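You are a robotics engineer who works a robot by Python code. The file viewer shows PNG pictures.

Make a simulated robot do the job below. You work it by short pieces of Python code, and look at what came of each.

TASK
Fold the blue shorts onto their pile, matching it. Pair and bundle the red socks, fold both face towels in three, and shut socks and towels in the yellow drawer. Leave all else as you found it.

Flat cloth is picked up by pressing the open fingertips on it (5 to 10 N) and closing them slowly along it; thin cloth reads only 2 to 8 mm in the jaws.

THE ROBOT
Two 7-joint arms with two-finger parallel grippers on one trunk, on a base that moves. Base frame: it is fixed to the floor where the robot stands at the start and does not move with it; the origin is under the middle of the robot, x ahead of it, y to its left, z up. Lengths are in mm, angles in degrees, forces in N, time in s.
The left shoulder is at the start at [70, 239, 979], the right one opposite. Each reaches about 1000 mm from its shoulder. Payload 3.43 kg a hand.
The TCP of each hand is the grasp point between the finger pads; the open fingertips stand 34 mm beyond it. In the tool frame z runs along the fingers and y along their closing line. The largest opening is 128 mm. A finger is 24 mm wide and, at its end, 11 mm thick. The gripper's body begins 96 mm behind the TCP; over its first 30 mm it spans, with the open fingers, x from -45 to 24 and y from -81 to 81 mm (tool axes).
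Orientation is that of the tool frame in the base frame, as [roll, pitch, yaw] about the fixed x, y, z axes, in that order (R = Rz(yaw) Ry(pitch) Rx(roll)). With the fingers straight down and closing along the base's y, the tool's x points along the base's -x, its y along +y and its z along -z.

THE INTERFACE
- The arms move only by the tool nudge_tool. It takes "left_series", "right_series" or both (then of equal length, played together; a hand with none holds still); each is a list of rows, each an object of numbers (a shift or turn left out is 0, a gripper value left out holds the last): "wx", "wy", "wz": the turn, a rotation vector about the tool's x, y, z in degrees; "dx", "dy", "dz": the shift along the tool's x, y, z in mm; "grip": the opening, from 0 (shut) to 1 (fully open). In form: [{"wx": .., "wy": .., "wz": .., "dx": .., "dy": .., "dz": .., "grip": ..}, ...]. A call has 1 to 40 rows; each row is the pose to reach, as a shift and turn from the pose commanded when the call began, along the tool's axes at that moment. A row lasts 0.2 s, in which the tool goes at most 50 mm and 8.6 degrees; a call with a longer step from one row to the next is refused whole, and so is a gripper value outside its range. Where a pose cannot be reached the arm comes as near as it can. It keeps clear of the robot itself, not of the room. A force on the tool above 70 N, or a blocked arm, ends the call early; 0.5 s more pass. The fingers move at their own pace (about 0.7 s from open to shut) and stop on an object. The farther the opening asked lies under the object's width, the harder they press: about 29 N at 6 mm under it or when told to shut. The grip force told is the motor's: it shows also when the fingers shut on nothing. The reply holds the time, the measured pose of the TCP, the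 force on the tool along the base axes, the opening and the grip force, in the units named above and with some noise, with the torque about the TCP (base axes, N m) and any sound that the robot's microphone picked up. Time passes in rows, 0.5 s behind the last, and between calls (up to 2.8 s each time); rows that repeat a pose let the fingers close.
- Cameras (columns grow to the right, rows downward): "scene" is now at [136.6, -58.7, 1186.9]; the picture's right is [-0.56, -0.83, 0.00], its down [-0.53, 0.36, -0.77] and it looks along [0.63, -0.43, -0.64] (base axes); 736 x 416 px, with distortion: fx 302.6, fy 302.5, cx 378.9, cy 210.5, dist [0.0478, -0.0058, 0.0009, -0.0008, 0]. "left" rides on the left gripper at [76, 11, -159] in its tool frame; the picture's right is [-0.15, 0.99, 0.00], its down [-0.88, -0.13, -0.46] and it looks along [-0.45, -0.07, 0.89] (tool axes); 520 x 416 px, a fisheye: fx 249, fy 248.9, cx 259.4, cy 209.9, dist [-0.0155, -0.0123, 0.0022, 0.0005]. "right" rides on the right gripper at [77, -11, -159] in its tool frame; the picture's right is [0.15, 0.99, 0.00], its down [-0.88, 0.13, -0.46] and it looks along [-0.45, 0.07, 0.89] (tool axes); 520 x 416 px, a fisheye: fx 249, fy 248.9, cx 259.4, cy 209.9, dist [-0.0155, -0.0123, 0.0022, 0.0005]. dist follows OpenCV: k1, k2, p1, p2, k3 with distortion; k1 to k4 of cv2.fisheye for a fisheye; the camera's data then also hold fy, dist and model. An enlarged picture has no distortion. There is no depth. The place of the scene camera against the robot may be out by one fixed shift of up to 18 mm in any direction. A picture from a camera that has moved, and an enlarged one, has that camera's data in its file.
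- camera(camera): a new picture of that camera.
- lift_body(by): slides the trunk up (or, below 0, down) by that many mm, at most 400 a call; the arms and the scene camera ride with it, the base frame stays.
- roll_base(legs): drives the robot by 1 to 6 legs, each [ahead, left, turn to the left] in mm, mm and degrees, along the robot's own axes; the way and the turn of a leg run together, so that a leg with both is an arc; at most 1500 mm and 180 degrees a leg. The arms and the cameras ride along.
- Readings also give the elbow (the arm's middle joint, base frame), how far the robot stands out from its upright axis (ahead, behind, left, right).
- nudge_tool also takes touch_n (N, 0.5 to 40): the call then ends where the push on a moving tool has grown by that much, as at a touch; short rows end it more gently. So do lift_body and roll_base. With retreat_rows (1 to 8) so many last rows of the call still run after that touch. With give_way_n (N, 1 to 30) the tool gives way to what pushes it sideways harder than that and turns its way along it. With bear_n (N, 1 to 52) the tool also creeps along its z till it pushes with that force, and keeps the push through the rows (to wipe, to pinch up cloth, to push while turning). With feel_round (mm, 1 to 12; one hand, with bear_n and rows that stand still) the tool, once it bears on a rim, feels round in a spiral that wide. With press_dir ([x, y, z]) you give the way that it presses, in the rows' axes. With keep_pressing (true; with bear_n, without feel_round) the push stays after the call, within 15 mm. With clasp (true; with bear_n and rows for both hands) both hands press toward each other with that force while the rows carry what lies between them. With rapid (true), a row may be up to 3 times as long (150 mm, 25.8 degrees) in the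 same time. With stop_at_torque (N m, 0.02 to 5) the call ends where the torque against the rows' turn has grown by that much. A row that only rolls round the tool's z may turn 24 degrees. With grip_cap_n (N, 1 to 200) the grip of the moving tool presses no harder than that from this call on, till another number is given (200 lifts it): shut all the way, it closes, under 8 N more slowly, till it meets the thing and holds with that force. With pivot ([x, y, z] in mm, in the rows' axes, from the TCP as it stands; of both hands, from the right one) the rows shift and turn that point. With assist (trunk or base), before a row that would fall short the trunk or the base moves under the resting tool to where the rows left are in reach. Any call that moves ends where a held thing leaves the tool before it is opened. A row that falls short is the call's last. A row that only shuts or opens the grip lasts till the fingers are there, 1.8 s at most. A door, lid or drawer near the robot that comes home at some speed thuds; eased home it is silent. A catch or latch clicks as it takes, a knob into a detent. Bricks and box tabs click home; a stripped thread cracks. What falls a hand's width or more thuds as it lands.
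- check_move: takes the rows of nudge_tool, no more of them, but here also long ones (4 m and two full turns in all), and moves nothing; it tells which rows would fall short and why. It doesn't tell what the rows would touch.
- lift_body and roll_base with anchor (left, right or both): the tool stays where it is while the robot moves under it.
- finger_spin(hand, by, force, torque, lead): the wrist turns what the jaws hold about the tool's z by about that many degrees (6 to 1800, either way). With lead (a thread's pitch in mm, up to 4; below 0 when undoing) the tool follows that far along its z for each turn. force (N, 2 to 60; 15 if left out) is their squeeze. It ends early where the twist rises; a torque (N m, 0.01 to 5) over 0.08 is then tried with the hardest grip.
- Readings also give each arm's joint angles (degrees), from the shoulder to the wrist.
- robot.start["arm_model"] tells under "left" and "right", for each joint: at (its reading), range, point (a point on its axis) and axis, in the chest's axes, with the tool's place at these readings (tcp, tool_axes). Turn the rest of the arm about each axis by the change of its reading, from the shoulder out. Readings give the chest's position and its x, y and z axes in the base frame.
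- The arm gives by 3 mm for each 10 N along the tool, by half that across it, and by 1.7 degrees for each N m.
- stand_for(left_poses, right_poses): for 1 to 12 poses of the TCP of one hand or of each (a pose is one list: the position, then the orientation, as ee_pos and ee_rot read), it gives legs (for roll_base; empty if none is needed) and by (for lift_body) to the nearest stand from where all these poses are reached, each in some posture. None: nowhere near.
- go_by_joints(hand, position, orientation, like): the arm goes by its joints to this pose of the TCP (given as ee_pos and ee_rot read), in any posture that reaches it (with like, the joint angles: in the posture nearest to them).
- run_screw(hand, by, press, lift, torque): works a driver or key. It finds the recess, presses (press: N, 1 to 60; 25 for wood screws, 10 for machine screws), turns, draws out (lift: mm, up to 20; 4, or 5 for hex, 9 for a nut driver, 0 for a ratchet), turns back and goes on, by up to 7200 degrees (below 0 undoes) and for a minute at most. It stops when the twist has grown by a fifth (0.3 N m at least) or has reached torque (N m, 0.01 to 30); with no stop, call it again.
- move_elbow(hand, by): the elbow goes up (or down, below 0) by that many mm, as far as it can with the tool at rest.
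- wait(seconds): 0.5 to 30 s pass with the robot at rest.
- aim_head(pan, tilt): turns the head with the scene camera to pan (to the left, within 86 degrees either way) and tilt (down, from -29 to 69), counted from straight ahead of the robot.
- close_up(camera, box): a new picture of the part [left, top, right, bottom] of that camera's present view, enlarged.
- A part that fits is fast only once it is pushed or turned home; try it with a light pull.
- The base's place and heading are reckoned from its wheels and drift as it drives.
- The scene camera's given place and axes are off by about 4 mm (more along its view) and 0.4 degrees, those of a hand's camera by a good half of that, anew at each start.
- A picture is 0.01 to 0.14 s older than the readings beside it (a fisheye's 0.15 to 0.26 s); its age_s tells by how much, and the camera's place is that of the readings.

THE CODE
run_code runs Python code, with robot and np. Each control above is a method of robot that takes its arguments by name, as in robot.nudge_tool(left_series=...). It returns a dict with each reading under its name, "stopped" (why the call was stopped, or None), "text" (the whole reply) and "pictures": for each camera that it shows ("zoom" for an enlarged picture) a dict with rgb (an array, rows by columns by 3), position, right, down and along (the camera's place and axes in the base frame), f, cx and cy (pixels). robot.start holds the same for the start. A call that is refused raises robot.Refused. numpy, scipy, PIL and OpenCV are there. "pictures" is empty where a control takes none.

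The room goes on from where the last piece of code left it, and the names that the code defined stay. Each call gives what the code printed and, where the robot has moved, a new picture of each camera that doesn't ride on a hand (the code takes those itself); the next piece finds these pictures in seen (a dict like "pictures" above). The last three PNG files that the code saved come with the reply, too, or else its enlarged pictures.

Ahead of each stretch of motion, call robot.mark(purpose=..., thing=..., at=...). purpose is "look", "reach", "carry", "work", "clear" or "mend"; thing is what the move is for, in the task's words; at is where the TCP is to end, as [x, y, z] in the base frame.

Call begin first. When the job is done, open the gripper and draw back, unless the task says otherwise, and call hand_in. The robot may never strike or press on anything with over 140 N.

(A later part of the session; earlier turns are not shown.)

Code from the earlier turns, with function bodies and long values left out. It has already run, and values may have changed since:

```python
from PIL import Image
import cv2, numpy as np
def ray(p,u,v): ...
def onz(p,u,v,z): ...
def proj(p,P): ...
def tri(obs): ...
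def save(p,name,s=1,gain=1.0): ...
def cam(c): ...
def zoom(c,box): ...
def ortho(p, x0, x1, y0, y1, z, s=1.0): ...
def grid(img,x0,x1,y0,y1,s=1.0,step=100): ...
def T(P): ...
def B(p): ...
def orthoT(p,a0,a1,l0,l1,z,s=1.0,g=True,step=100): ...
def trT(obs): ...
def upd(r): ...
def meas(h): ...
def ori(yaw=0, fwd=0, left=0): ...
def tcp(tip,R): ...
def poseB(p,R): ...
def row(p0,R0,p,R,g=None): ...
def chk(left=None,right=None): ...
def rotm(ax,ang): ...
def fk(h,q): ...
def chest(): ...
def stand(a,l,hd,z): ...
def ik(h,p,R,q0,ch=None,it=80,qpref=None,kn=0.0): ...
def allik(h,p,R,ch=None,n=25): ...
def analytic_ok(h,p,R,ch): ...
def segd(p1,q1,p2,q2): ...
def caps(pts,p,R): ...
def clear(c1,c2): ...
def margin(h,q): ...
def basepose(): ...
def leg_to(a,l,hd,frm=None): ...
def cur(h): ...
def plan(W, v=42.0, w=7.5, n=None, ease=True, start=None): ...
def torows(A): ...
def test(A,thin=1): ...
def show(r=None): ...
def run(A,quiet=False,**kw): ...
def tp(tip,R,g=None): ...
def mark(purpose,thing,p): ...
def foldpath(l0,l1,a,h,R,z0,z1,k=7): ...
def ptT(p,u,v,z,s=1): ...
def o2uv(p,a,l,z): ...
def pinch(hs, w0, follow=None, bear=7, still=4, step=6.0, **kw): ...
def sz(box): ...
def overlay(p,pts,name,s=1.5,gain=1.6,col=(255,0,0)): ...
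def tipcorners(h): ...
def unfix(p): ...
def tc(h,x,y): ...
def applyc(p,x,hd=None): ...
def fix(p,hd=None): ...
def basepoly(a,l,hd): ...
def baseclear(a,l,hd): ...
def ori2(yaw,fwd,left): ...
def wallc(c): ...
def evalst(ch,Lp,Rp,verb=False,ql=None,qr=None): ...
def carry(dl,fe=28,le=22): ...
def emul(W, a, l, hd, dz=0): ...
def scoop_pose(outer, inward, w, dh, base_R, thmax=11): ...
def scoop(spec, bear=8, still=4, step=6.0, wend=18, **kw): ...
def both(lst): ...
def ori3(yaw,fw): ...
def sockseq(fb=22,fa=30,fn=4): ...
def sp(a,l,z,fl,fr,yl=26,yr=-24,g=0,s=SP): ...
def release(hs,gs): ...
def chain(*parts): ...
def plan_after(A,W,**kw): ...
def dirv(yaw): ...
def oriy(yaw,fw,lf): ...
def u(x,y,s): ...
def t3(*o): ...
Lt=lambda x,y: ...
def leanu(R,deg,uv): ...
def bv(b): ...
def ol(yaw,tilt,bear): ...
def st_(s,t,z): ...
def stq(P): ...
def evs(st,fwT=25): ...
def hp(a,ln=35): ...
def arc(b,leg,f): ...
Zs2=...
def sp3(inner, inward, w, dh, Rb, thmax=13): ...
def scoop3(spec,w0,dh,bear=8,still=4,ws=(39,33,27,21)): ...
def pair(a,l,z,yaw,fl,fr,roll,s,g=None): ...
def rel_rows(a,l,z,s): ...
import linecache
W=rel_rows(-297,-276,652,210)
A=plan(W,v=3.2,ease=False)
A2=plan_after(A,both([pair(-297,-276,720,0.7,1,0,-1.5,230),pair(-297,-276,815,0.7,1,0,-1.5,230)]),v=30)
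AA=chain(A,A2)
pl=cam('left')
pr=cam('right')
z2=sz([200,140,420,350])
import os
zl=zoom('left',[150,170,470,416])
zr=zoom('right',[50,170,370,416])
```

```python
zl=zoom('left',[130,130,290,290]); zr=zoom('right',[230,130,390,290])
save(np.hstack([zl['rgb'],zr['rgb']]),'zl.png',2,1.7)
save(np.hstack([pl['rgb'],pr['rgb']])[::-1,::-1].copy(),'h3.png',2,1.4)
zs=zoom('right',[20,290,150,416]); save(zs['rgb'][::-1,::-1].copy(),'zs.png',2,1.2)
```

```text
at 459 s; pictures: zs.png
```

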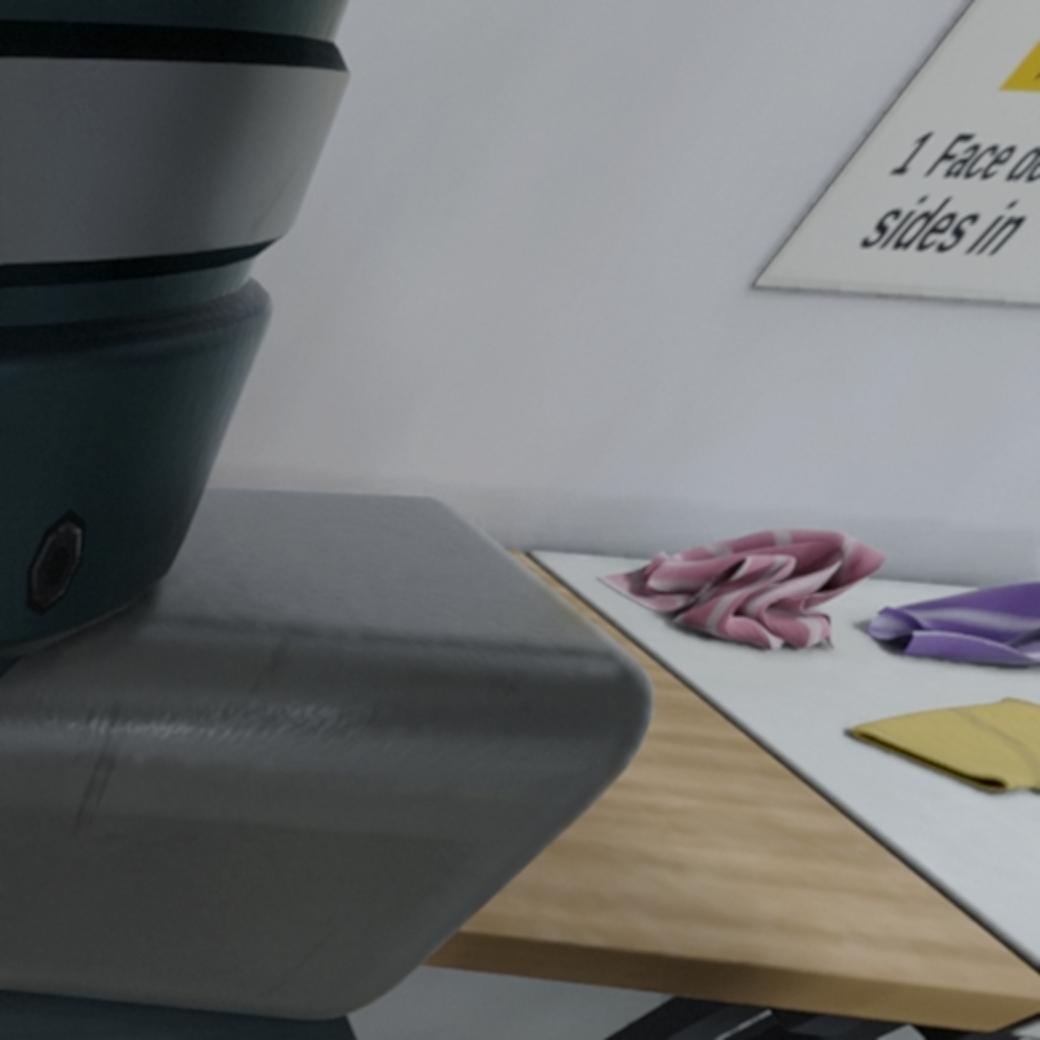

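```python
save(zl['rgb'][::-1,::-1].copy(),'zl.png',2,1.7);save(zr['rgb'][::-1,::-1].copy(),'zr.png',2,1.7)
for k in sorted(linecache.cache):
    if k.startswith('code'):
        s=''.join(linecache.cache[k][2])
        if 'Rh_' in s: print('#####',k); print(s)
```

```text
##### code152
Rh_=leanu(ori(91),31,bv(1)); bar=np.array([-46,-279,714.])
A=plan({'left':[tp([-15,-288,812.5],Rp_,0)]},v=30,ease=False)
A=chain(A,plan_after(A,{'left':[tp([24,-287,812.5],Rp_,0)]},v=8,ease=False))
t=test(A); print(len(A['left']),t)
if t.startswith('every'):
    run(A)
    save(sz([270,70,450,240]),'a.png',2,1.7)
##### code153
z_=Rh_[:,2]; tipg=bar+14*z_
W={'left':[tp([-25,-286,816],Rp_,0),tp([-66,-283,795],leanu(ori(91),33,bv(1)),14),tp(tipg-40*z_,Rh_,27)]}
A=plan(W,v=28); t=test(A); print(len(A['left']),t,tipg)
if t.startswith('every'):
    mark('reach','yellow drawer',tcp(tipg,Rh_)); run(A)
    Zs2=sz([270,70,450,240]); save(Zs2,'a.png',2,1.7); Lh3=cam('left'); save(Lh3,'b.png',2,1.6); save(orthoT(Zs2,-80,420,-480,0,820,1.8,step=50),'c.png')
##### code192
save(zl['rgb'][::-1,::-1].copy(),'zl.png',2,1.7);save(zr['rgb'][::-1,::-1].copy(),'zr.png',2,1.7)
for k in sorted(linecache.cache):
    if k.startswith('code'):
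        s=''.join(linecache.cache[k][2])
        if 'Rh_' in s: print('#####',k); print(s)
at 459 s; pictures: zl.png, zr.png
```

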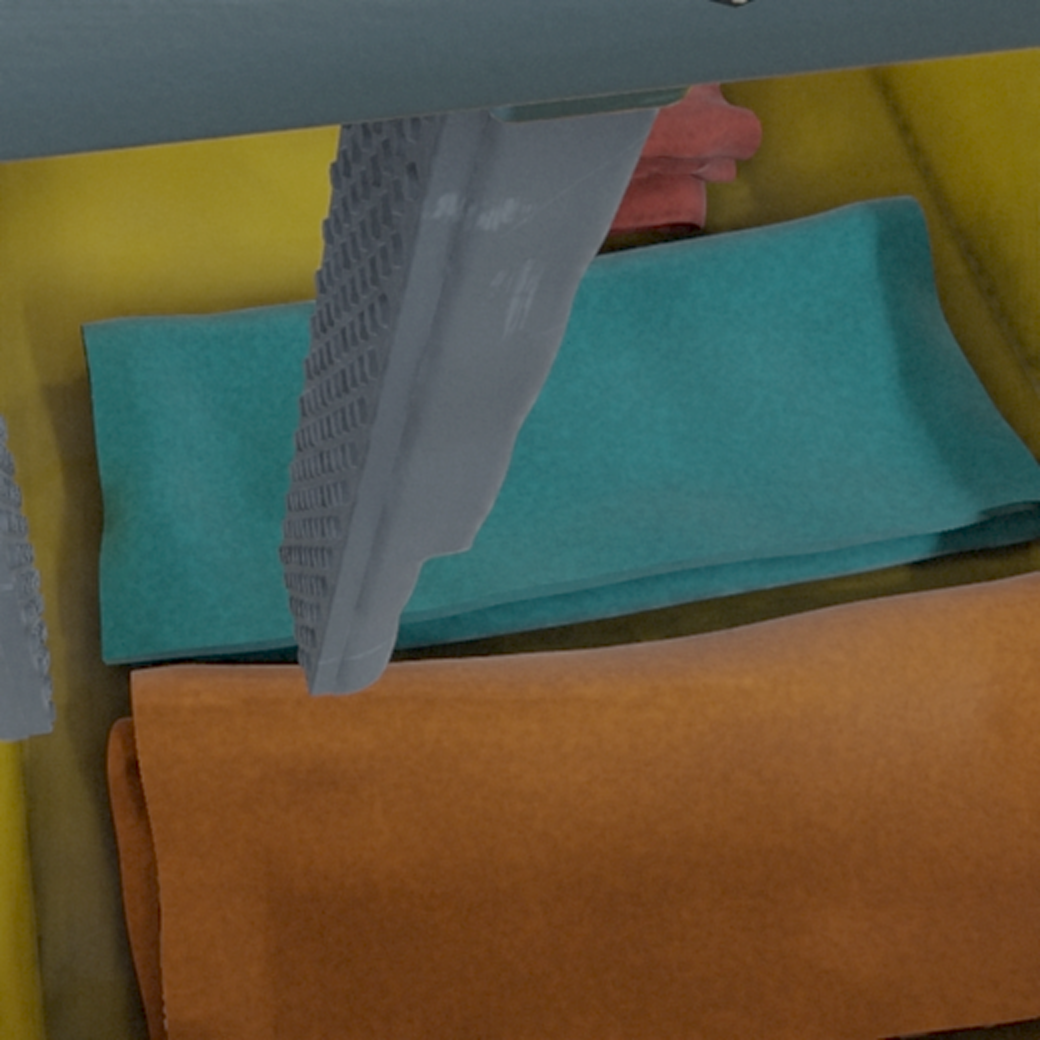

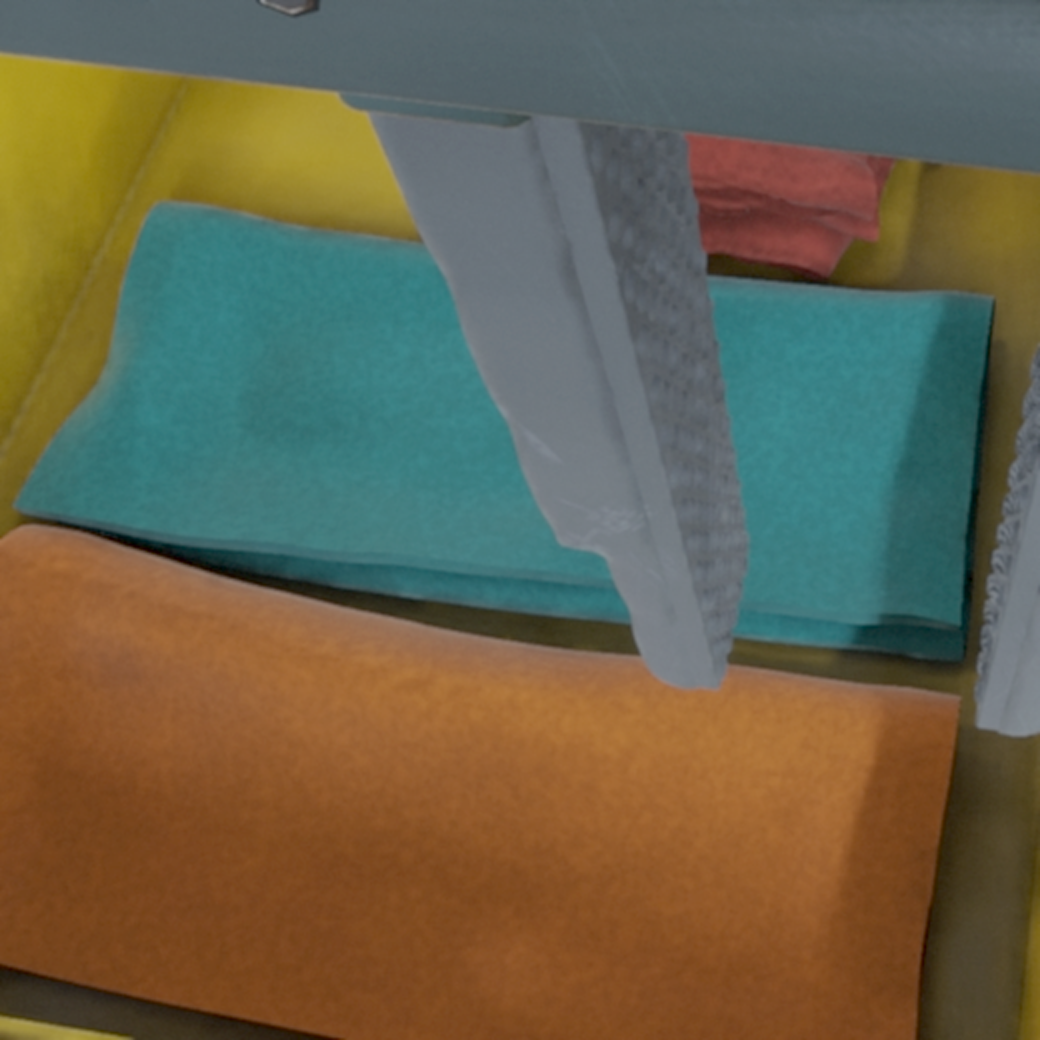

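```python
Rs_=ori(0.7,20,0)
Wl=[tp([-385,-205,818],ori(0.7,7,0),37),tp([-448,-262,785],ori(0.7,16,0),37),tp([-440,-279,697],Rs_,37)]
Wr=[tp([-240,-455,855],ori(8,0,0),60),tp([-110,-545,905],ori(22,0,0),100),tp([20,-610,930],ori(35,0,0),128)]
A=plan({'left':Wl,'right':Wr},v=30)
Ap=plan_after(A,{'left':[tp([-50,-275,697],Rs_)],'right':[Wr[-1]]},v=30)
AA=chain(A,Ap); print(len(A['left']),len(AA['left']),test(AA))
for (p1,R1,g),(p2,R2,g2) in zip(A['left'],A['right']):
    print(np.round(p1+34*R1[:,2]),np.round(p2+34*R2[:,2]),round(g))
```

```text
16 32 right hand would fall short: row 10, 11, 12, 13, 14, 15, 16, 17, 18, 19, 20, 21, 22, 23, 24, 25, 26, 27, 28, 29, 30, 31, 32 (row 10: joint 4 at its end (1 is at the shoulder); short by 6.0 mm and 0.0 degrees; the last pose is in reach with the trunk moved by 200.0 mm; with assist the robot looks for a place from which the rows are in reach)
[-305. -164.  815.] [-293. -395.  818.] 36
[-323. -172.  817.] [-284. -407.  825.] 36
[-352. -186.  818.] [-267. -427.  838.] 37
[-376. -199.  818.] [-249. -446.  850.] 37
[-394. -211.  818.] [-230. -464.  860.] 37
[-410. -223.  815.] [-208. -482.  871.] 37
[-425. -235.  809.] [-184. -499.  881.] 37
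[-438. -246.  802.] [-159. -515.  890.] 37
[-446. -256.  794.] [-134. -531.  898.] 37
[-448. -262.  785.] [-109. -546.  905.] 37
[-447. -267.  773.] [ -83. -560.  912.] 37
[-446. -272.  757.] [ -57. -574.  917.] 37
[-445. -276.  737.] [ -30. -588.  923.] 37
[-443. -278.  716.] [  -2. -600.  927.] 37
[-441. -279.  702.] [  14. -608.  929.] 37
[-440. -279.  697.] [  20. -610.  930.] 37
at 459 s; pictures: scene
```

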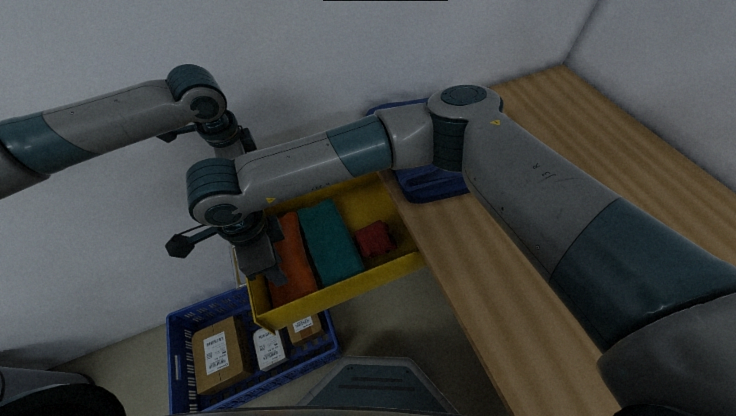

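```python
Wr=[tp([-200,-430,868],ori(5,0,0),60),tp([-40,-470,925],ori(15,0,0),100),tp([130,-520,950],ori(25,3,0),128)]
A=plan({'left':Wl,'right':Wr},v=38)
Ap=plan_after(A,{'left':[tp([-50,-275,697],Rs_)],'right':[Wr[-1]]},v=30)
AA=chain(A,Ap); t=test(AA); print(len(A['left']),len(AA['left']),t)
for (p1,R1,g),(p2,R2,g2) in zip(A['left'],A['right']):
    print(np.round(p1+34*R1[:,2]),np.round(p2+34*R2[:,2]),round(g))
print(evalst(chest(),AA['left'][::2],AA['right'][::2],True))
```

```text
15 31 every row is in reach
[-305. -164.  815.] [-290. -394.  819.] 36
[-324. -173.  817.] [-272. -402.  830.] 36
[-354. -187.  818.] [-242. -415.  847.] 37
[-378. -201.  818.] [-211. -426.  863.] 37
[-398. -214.  817.] [-178. -437.  878.] 37
[-416. -228.  812.] [-145. -445.  892.] 37
[-433. -242.  805.] [-111. -453.  905.] 37
[-444. -254.  795.] [ -76. -461.  916.] 37
[-448. -262.  785.] [ -41. -470.  925.] 37
[-447. -267.  773.] [  -6. -479.  932.] 37
[-446. -272.  757.] [  29. -489.  938.] 37
[-445. -276.  738.] [  65. -500.  944.] 37
[-443. -278.  716.] [ 101. -511.  948.] 37
[-441. -279.  702.] [ 123. -518.  950.] 37
[-440. -279.  697.] [ 130. -520.  950.] 37
[ 59.  52. -67. 110.  70. -92. -11.] 0 [  86.  -13. -107.  102.  -96.   75.    1.] 0 34 60 [-634. -270. 1073.] [  35. -408. 1179.]
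[ 52.  60. -62. 116.  72. -89. -14.] 0 [  89.   -7. -105.  112.  -96.   76.    2.] 0 89 81 [-693. -303. 1079.] [  86. -416. 1200.]
[ 43.  69. -55. 121.  74. -82. -17.] 0 [  91.    3. -103.  122.  -96.   79.   -1.] 0 187 107 [-748. -345. 1094.] [ 153. -439. 1217.]
[ 32.  77. -50. 125.  75. -71. -21.] 0 [ 92.  14. -99. 130. -94.  82.  -9.] 0 232 135 [-793. -386. 1122.] [ 223. -477. 1224.]
[ 25.  82. -50. 126.  75. -60. -23.] 0 [ 91.  25. -95. 135. -93.  86. -20.] 0 277 155 [-811. -407. 1144.] [ 290. -534. 1218.]
[ 22.  82. -52. 125.  73. -54. -24.] 0 [ 87.  37. -88. 138. -92.  92. -33.] 0 331 165 [-813. -410. 1139.] [ 344. -603. 1201.]
[ 20.  79. -56. 122.  69. -48. -24.] 0 [ 82.  48. -80. 139. -91.  98. -48.] 0 339 171 [-807. -410. 1118.] [ 382. -679. 1182.]
[ 20.  78. -58. 120.  68. -47. -25.] 0 [ 80.  52. -76. 139. -92. 101. -54.] 0 339 172 [-803. -409. 1106.] [ 392. -710. 1173.]
[ 22.  75. -58. 120.  66. -50. -22.] 0 [ 80.  52. -76. 139. -92. 101. -54.] 0 339 172 [-792. -401. 1090.] [ 392. -710. 1173.]
[ 28.  68. -61. 121.  61. -56. -15.] 0 [ 79.  52. -76. 139. -92. 101. -54.] 0 339 171 [-759. -378. 1052.] [ 391. -710. 1173.]
[ 34.  60. -65. 120.  58. -61.  -9.] 0 [ 79.  52. -76. 139. -92. 101. -54.] 0 339 171 [-717. -353. 1022.] [ 391. -710. 1173.]
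[ 39.  53. -69. 118.  56. -65.  -4.] 0 [ 79.  52. -76. 139. -92. 101. -54.] 0 339 170 [-668. -329. 1000.] [ 391. -710. 1173.]
[ 43.  46. -72. 114.  54. -68.  -0.] 0 [ 79.  52. -76. 139. -92. 101. -54.] 0 339 169 [-615. -308.  984.] [ 391. -710. 1173.]
[ 46.  38. -74. 110.  54. -69.   2.] 0 [ 79.  52. -76. 139. -92. 101. -54.] 0 302 169 [-560. -293.  974.] [ 391. -710. 1173.]
[ 49.  31. -75. 104.  53. -70.   4.] 0 [ 79.  52. -76. 139. -92. 101. -54.] 0 258 168 [-503. -284.  967.] [ 391. -710. 1173.]
[ 50.  28. -76. 101.  53. -71.   4.] 0 [ 79.  52. -76. 139. -92. 101. -54.] 0 241 168 [-480. -283.  966.] [ 391. -710. 1173.]
(np.float64(6.927314841447867e-13), np.float64(34.308455053154404), np.float64(4.956398905503846), np.float64(60.44169723700034))
at 459 s; pictures: scene
```

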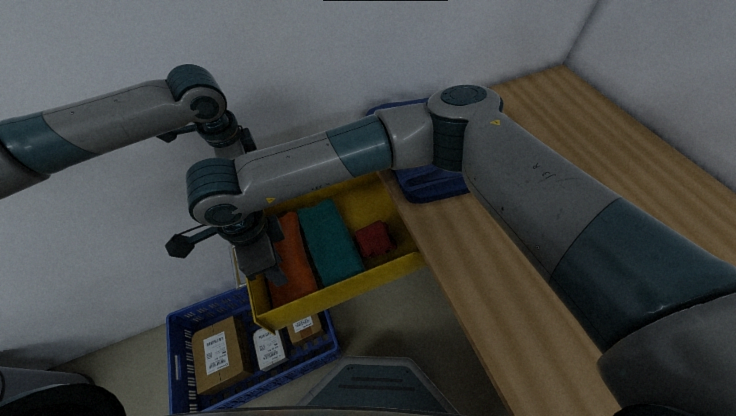

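```python
mark('reach','yellow drawer',tcp([-440,-279,697],Rs_))
r=run(A)
pl=cam('left'); save(pl['rgb'][::-1,::-1].copy(),'pl.png',2,1.4)
z2=sz([170,130,430,350]); save(z2,'z2.png',2,1.3)
```

```text
t 462.5 stopped: None left joints allow a turn about the tool's z of: [150.0, -190.0] right joints allow a turn about the tool's z of: [220.0, -110.0]
  left tip [-439.  -278.5  696.4] z [ 34.  -0. -94.] y [ -1. 100.  -0.] F [-0.1 -0.4  0.6] w 35.7 0.0 q [ 37.  79. -78. 120.  68. -42. -23.] elb [-796. -396. 1130.]
  right tip [ 129.8 -519.9  950.5] z [   6.   -0. -100.] y [-42.  91.  -2.] F [-0.8 -0.   0.3] w 127.3 0.0 q [ 90.  52. -88. 139. -90.  94. -53.] elb [ 396. -709. 1213.]
at 463 s; pictures: scene, pl.png, z2.png
```

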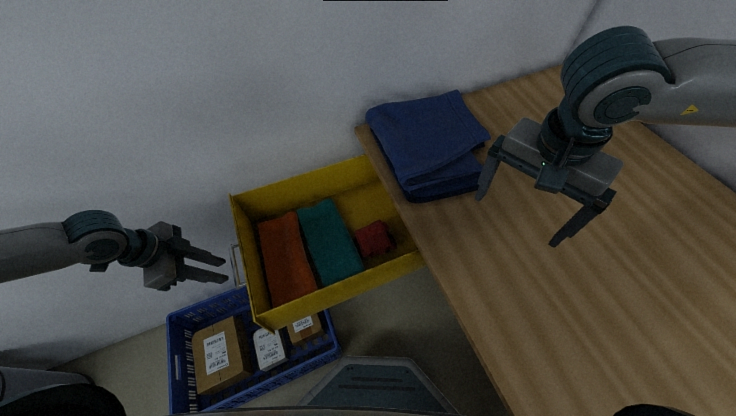

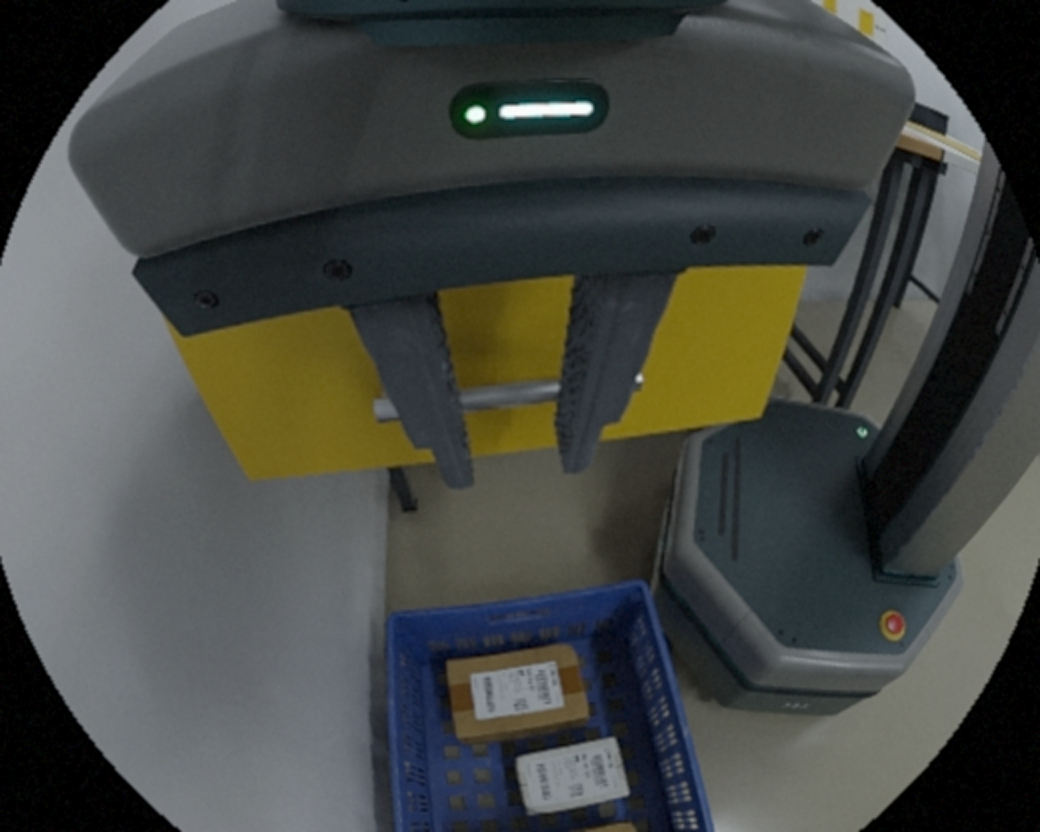

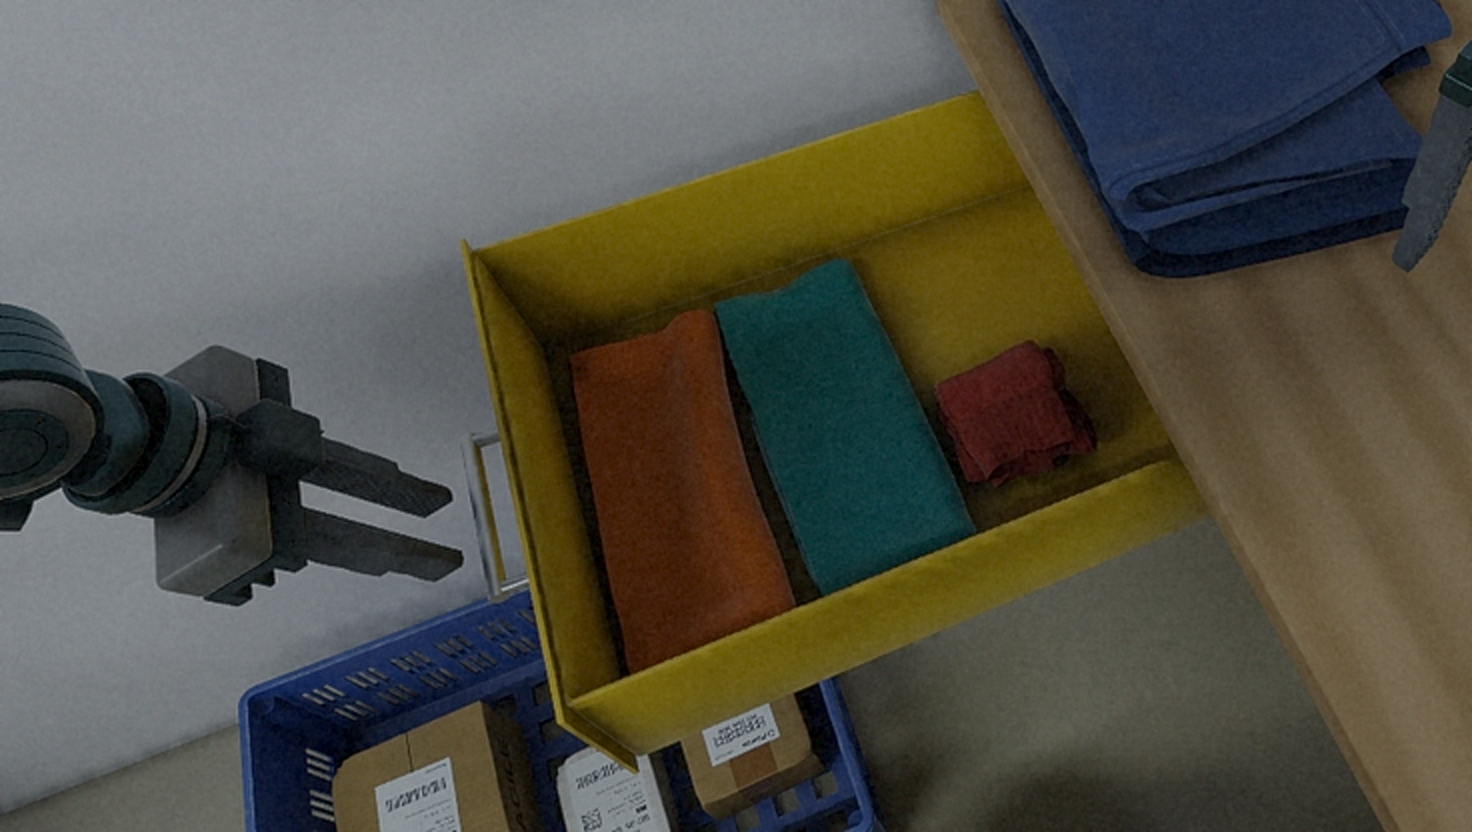

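```python
steps=np.array([8,9,8,8,10,14,19,24,26,26,26,26,26,26,26,24,20,14,8,4.])
xs=-440+np.cumsum(steps); print(xs)
Ap={'left':[(tcp([x,-279+(x+440)*0.009,697],Rs_),Rs_,37.) for x in xs]}
print(test(Ap))
mark('work','yellow drawer',tcp([-55,-275.5,697],Rs_))
r=run(Ap)
pl=cam('left'); save(pl['rgb'][::-1,::-1].copy(),'pl.png',2,1.4)
z2=sz([270,90,490,310]); save(z2,'z2.png',2,1.3)
```

```text
[-432. -423. -415. -407. -397. -383. -364. -340. -314. -288. -262. -236. -210. -184. -158. -134. -114. -100.  -92.  -88.]
every row is in reach
t 467.0 stopped: None left joints allow a turn about the tool's z of: [220.0, -220.0]
  left tip [ -92.4 -275.7  694.8] z [ 33.  -0. -95.] y [ -1. 100.  -0.] F [-11.8  -1.3  -2.4] w 35.7 0.1 q [ 51.  34. -78. 106.  54. -69.   5.] elb [-518. -281.  983.]
  right tip [ 130.1 -520.4  950.4] z [   6.   -0. -100.] y [-42.  91.  -2.] F [ 0.3 -0.1  0.2] w 127.3 0.0 q [ 90.  52. -88. 140. -91.  94. -53.] elb [ 396. -709. 1214.]
at 467 s; pictures: scene, pl.png, z2.png
```

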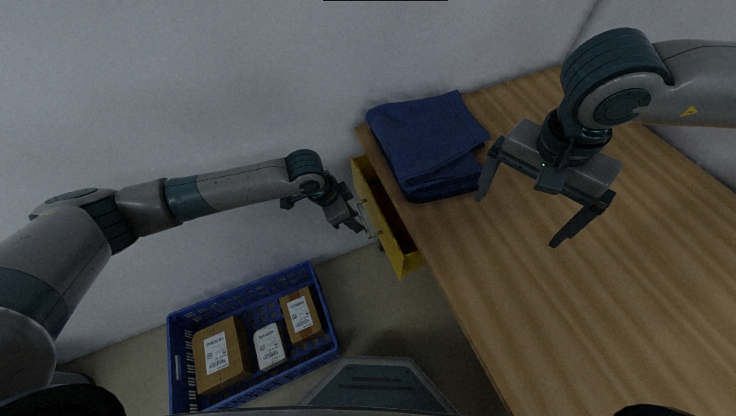

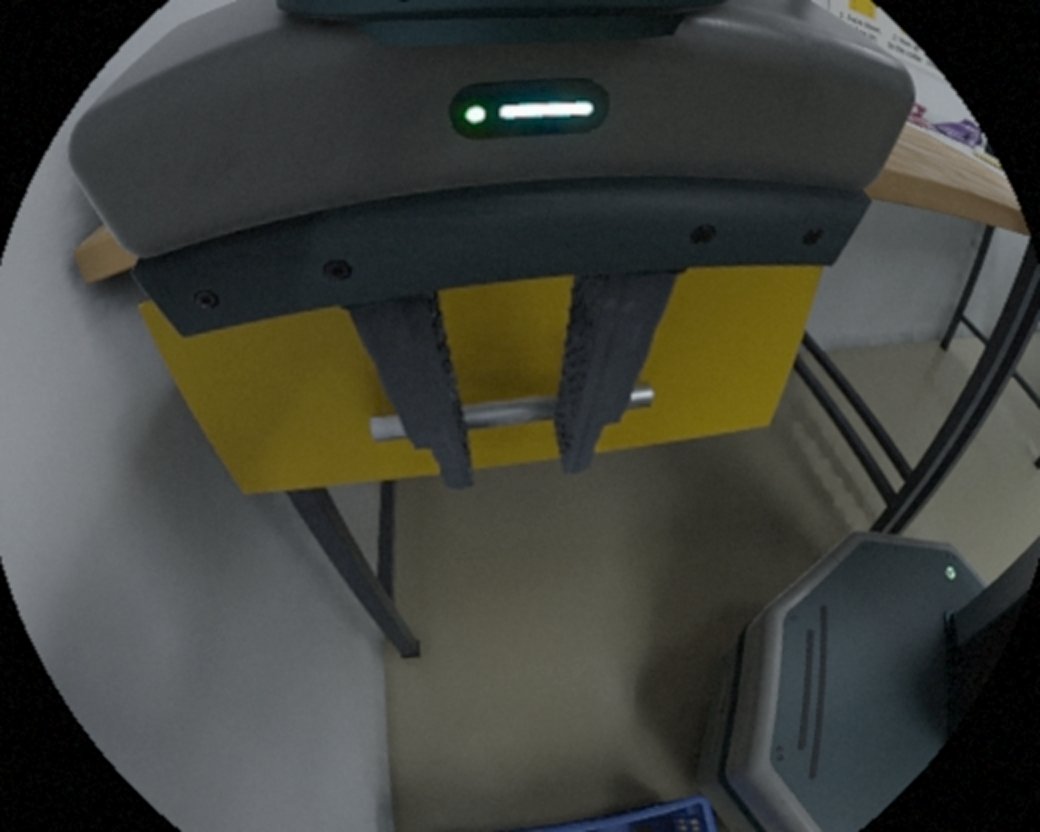

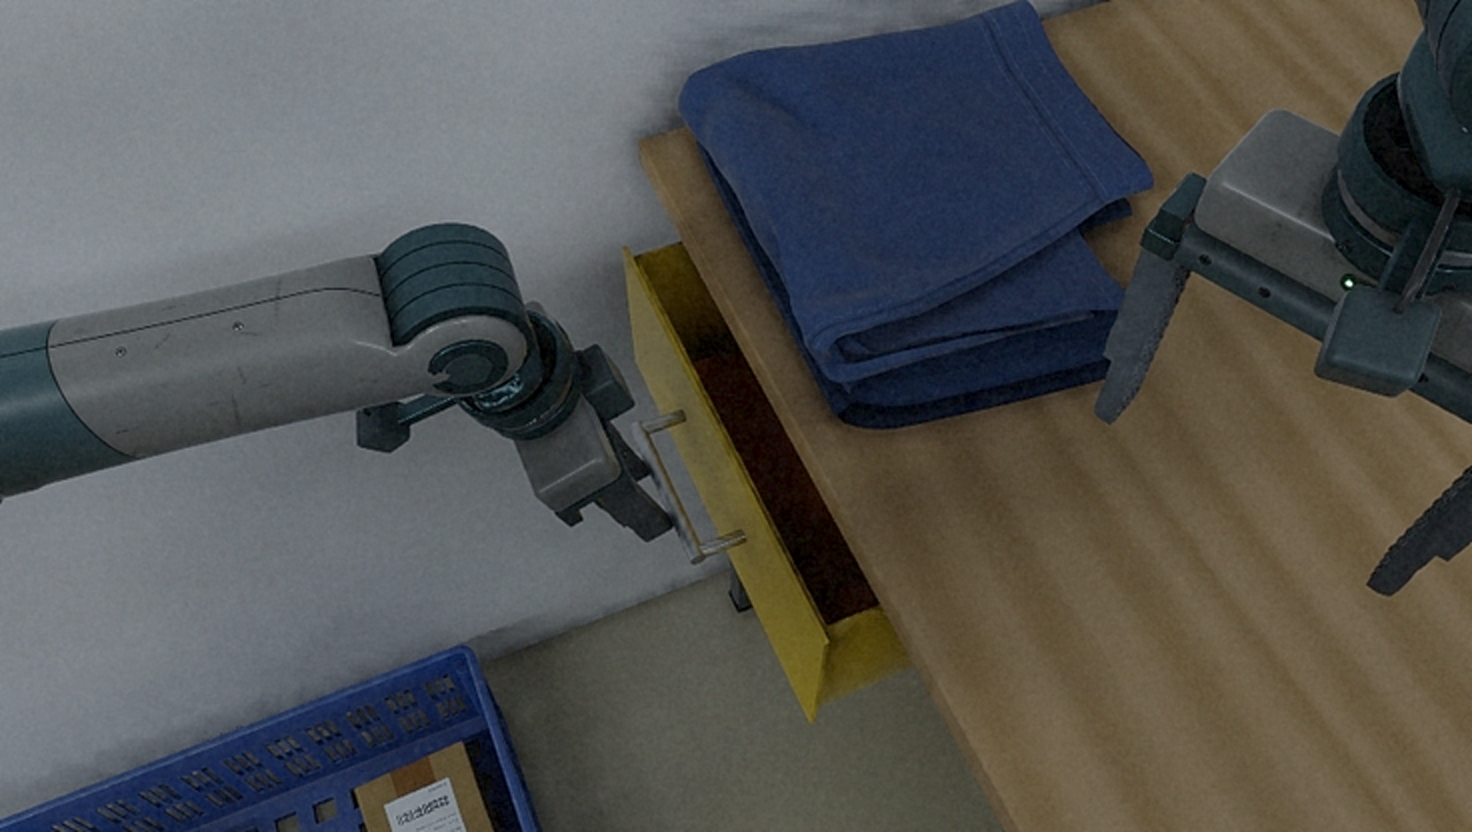

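```python
xs=np.arange(-84,-27,4.)
Ap={'left':[(tcp([x,-275.6,697],Rs_),Rs_,37.) for x in xs]}
print(test(Ap))
r=run(Ap,touch_n=10)
print(r['text'][:600])
pl=cam('left'); save(pl['rgb'][::-1,::-1].copy(),'pl.png',2,1.4)
z2=sz([270,90,490,310]); save(z2,'z2.png',2,1.3)
```

```text
every row is in reach
t 470.1 stopped: stopped in row 13 (left hand): the force on the tool changed by as much as was asked; the commanded pose now lies on the row's line, as far along as the tool got left joints allow a turn about the tool's z of: [220.0, -210.0] heard: thud stopped in row 13 (left hand): the force on the tool changed by as much as was asked; the commanded pose now lies on the row's line, as far along as the tool got
  left tip [ -52.  -275.3  694.7] z [ 33.  -0. -94.] y [ -0. 100.  -0.] F [-3.7 -0.2 -1.4] w 35.7 0.0 q [ 52.  29. -78. 102.  54. -70.   5.] elb [-480. -279.  977.]
  right tip [ 131.6 -521.   950. ] z [   6.   -0. -100.] y [-42.  91.  -2.] F [-0.2  0.9  0.1] w 127.3 0.0 q [ 90.  52. -88. 140. -91.  94. -53.] elb [ 396. -710. 1214.]
clock: 470.1
left_ee_pos: [810.6, -269.5, 726.8]
left_ee_rot: [-179.9, 19.1, 101.9]
left_wrist_force: [-0.9, 3.6, -1.4]
left_moment: [0.14, -0.07, 0.05]
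left_gripper_width: 35.7
left_gripper_force: 0.0
left_joint angles: [51.6, 28.7, -78.2, 101.5, 54.1, -69.7, 5.1]
left_elbow: [723.0, 138.0, 977.0]
right_ee_pos: [608.7, -507.8, 983.9]
right_ee_rot: [-178.6, 2.9, 126.7]
right_wrist_force: [0.8, 0.4, 0.1]
right_moment: [-0.07, 0.17, -0.01]
right_gripper_width: 127.3
right_gripper_force: 0.0
right_joint angles: [89.5, 52.5, -88.1, 139.6, -90.7, 94.1, -52.9]
right_elbow: [477.0, -807.0, 1214.0]
le
at 470 s; pictures: scene, pl.png, z2.png
```

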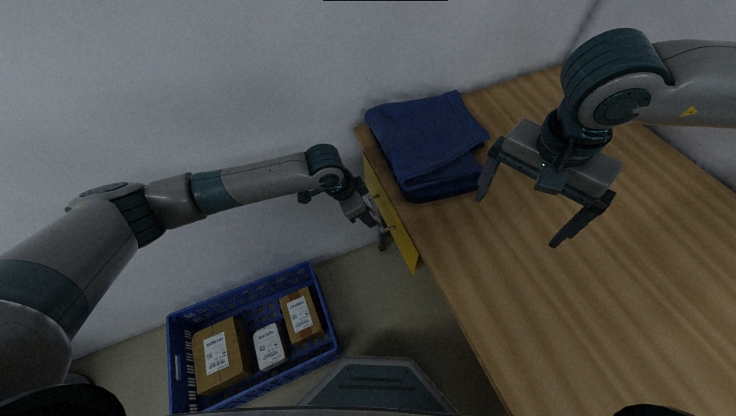

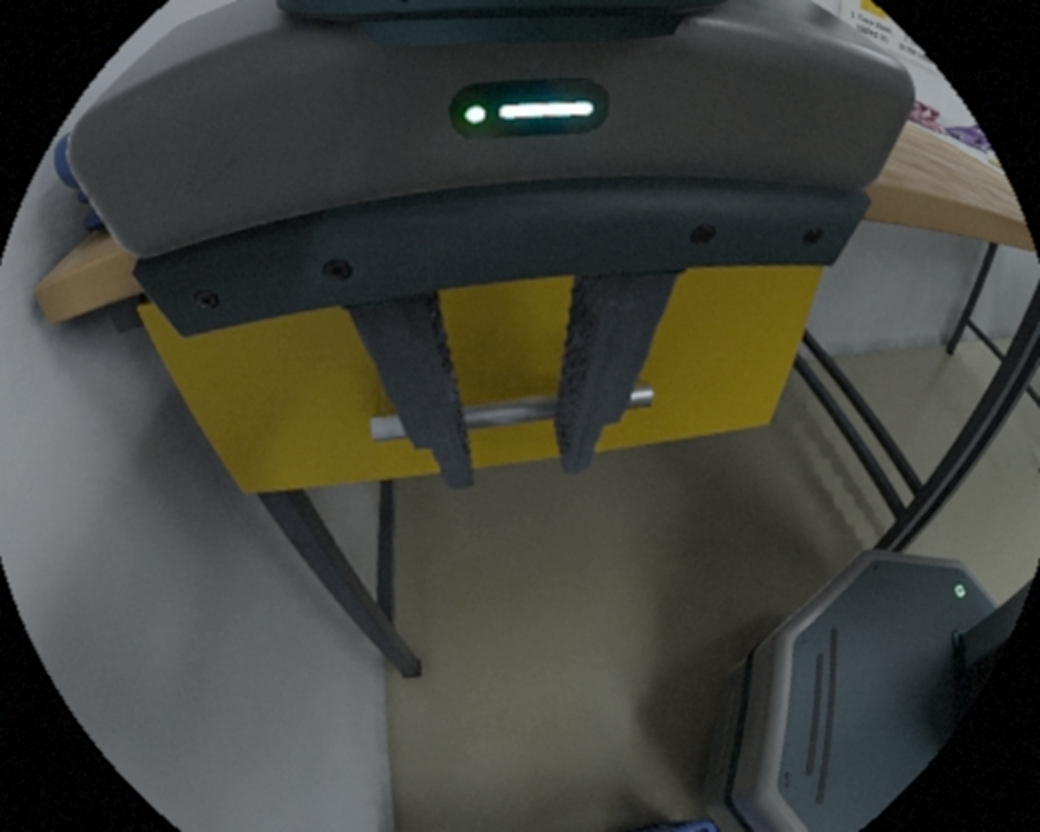

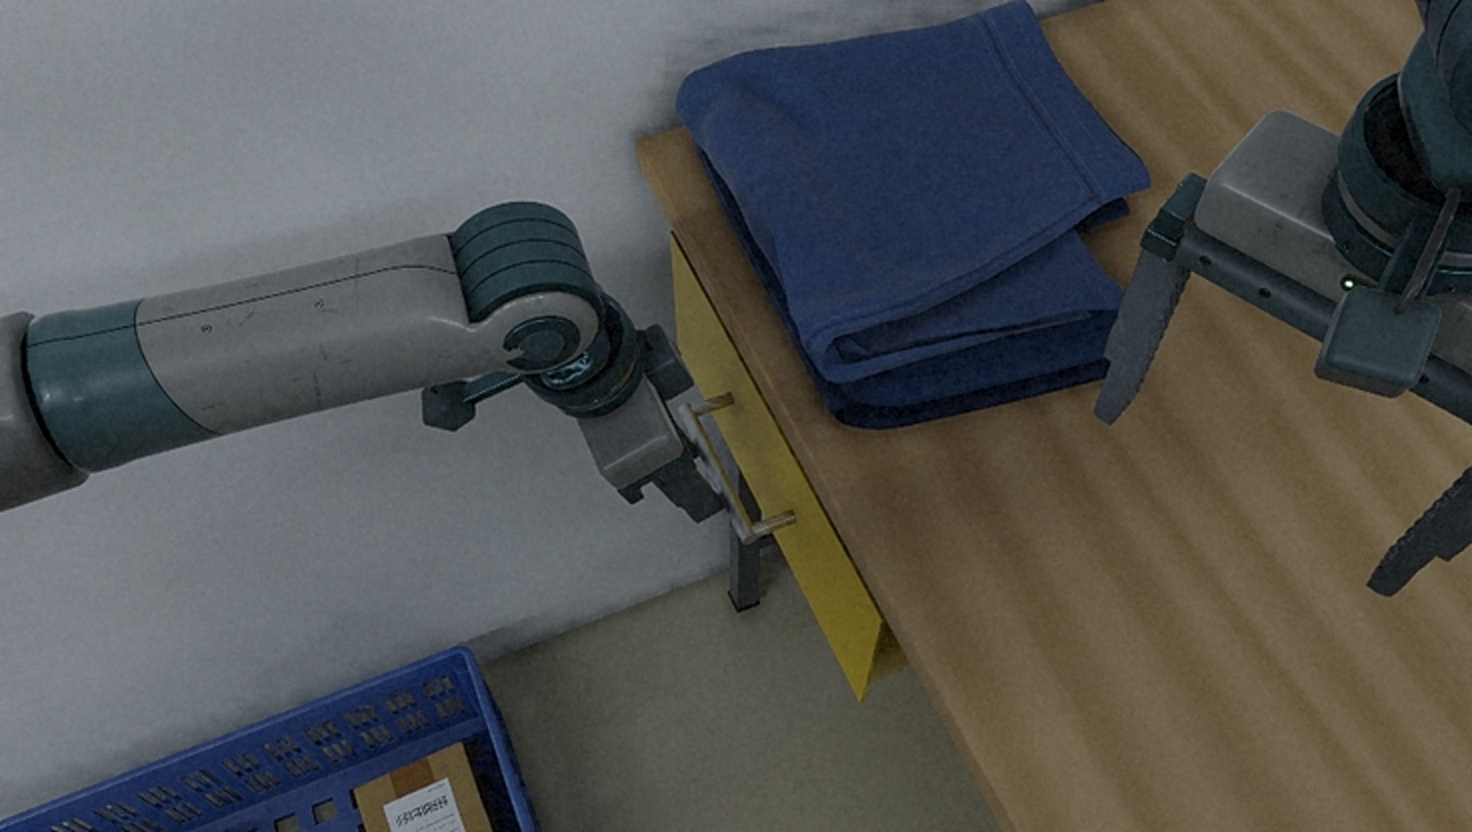

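```python
A=plan({'left':[tp([-110,-278,708],Rs_,50),tp([-215,-290,800],ori(3,12,0),128)]},v=32)
print(len(A['left']),test(A))
mark('clear','yellow drawer',tcp([-215,-290,800],ori(3,12,0)))
r=run(A)
pl=cam('left'); save(pl['rgb'][::-1,::-1].copy(),'pl.png',2,1.4)
z2=sz([320,75,520,290]); save(z2,'z2.png',2,1.4)
Image.fromarray(orthoT(z2,-80,420,-480,0,850,1.8,step=50)).save('o1.png')
```

```text
9 every row is in reach
t 473.3 stopped: None left joints allow a turn about the tool's z of: [190.0, -180.0]
  left tip [-216.3 -290.9  798.9] z [ 23.  -0. -97.] y [ -6. 100.  -2.] F [-0.  -0.6  0.2] w 127.7 0.2 q [ 55.  49. -74. 126.  64. -82.  11.] elb [-617. -276. 1050.]
  right tip [ 130.6 -520.5  950.2] z [   6.   -0. -100.] y [-42.  91.  -2.] F [ 0.3  0.1 -0.5] w 127.3 0.0 q [ 90.  52. -88. 140. -91.  94. -53.] elb [ 396. -709. 1214.]
at 473 s; pictures: scene, pl.png, z2.png, o1.png
```

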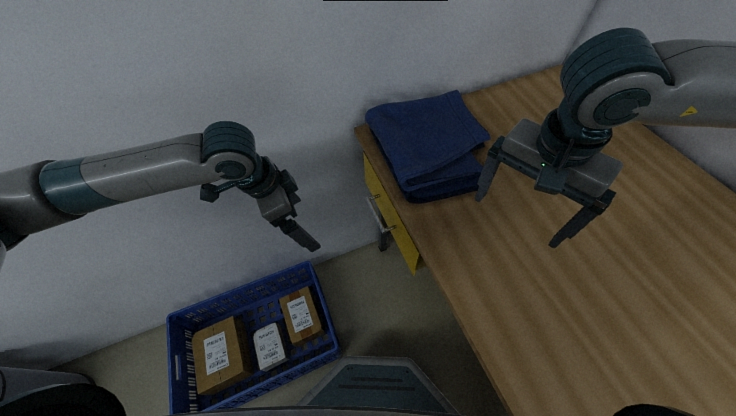

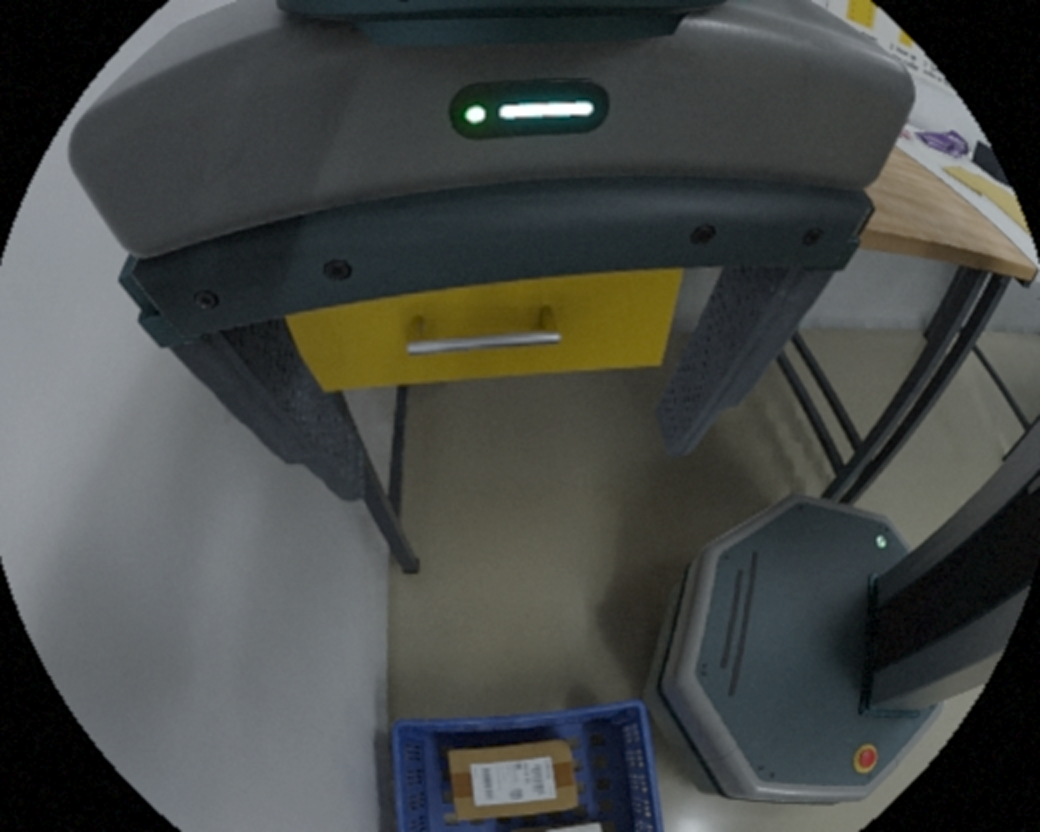

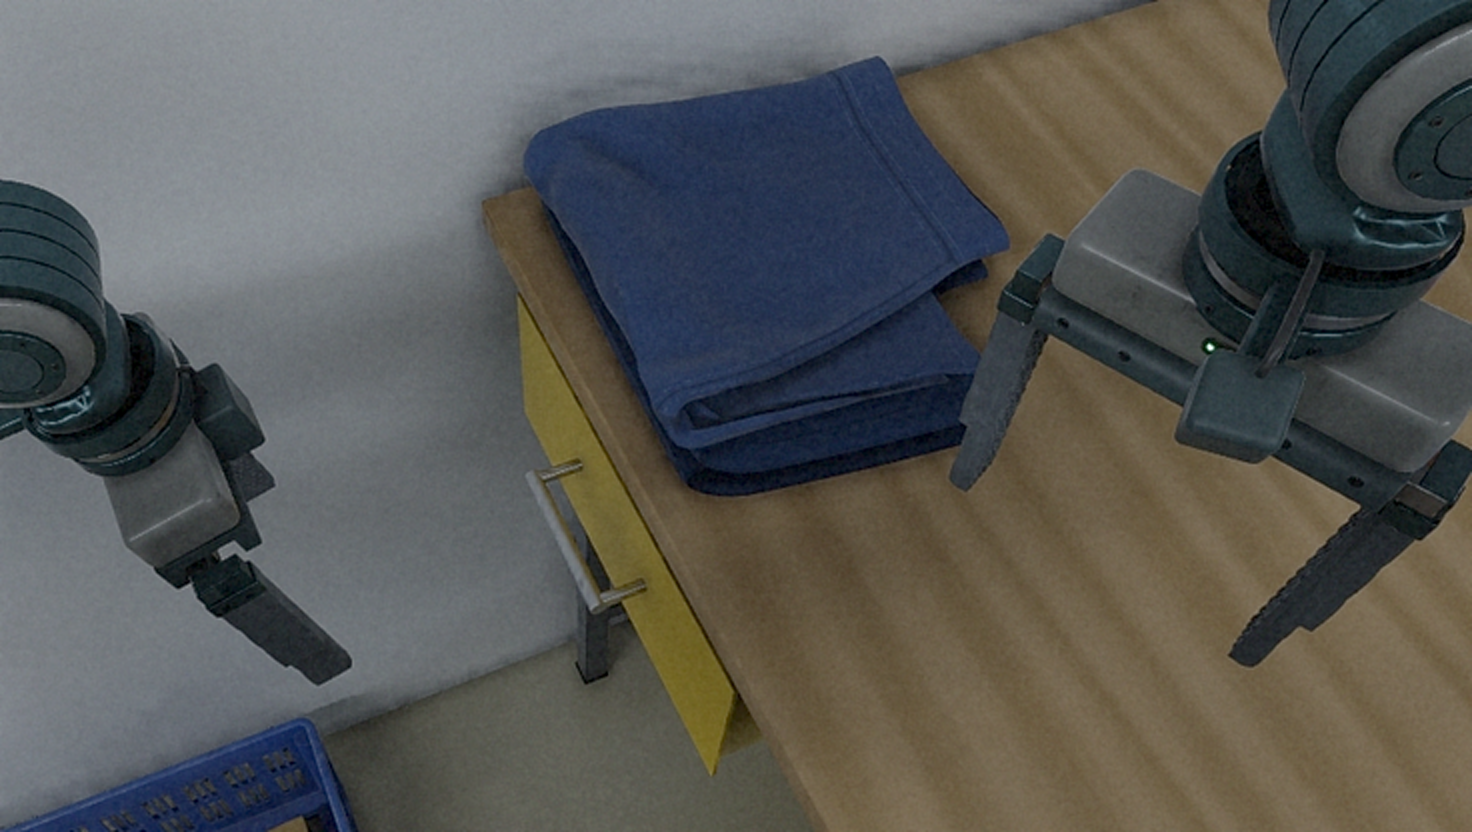

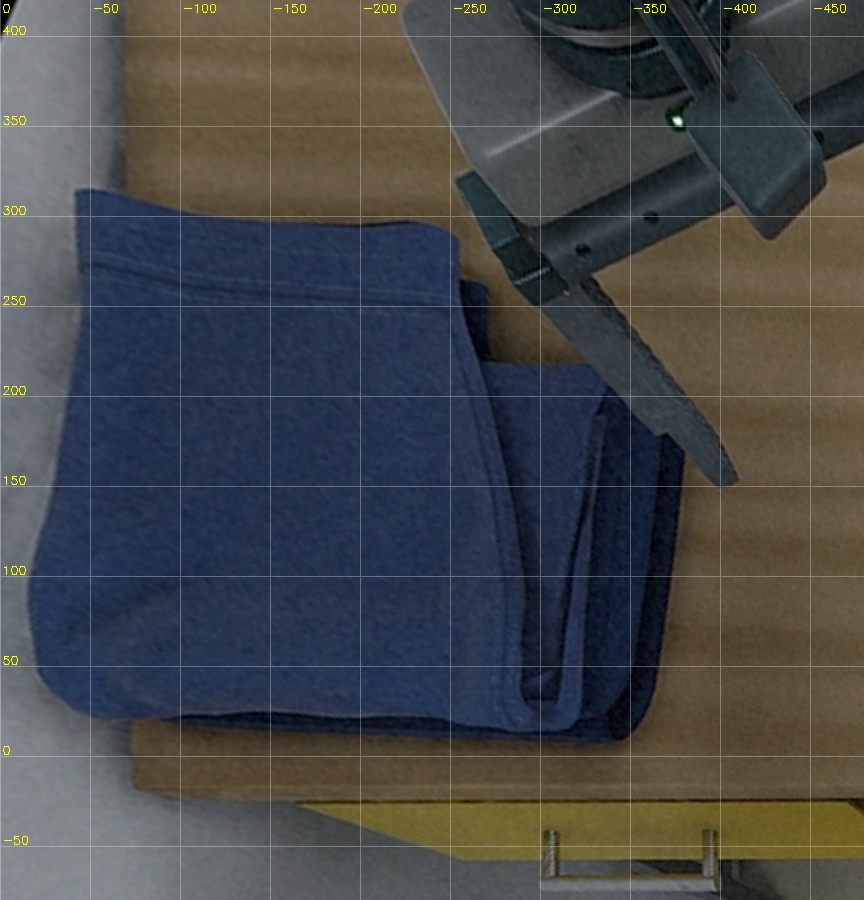

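```python
a=np.vstack([orthoT(Zs2,-100,40,-480,-80,768,2.5,step=20),orthoT(z2,-100,40,-480,-80,768,2.5,step=20)])
Image.fromarray(a).save('o1.png')
Image.fromarray(np.vstack([orthoT(Zs2,-100,40,-480,-80,715,2.5,step=20),orthoT(z2,-100,40,-480,-80,715,2.5,step=20),orthoT(pl,-100,40,-480,-80,715,2.5,step=20)])).save('o2.png')
```

```text
at 473 s; pictures: o1.png, o2.png
```

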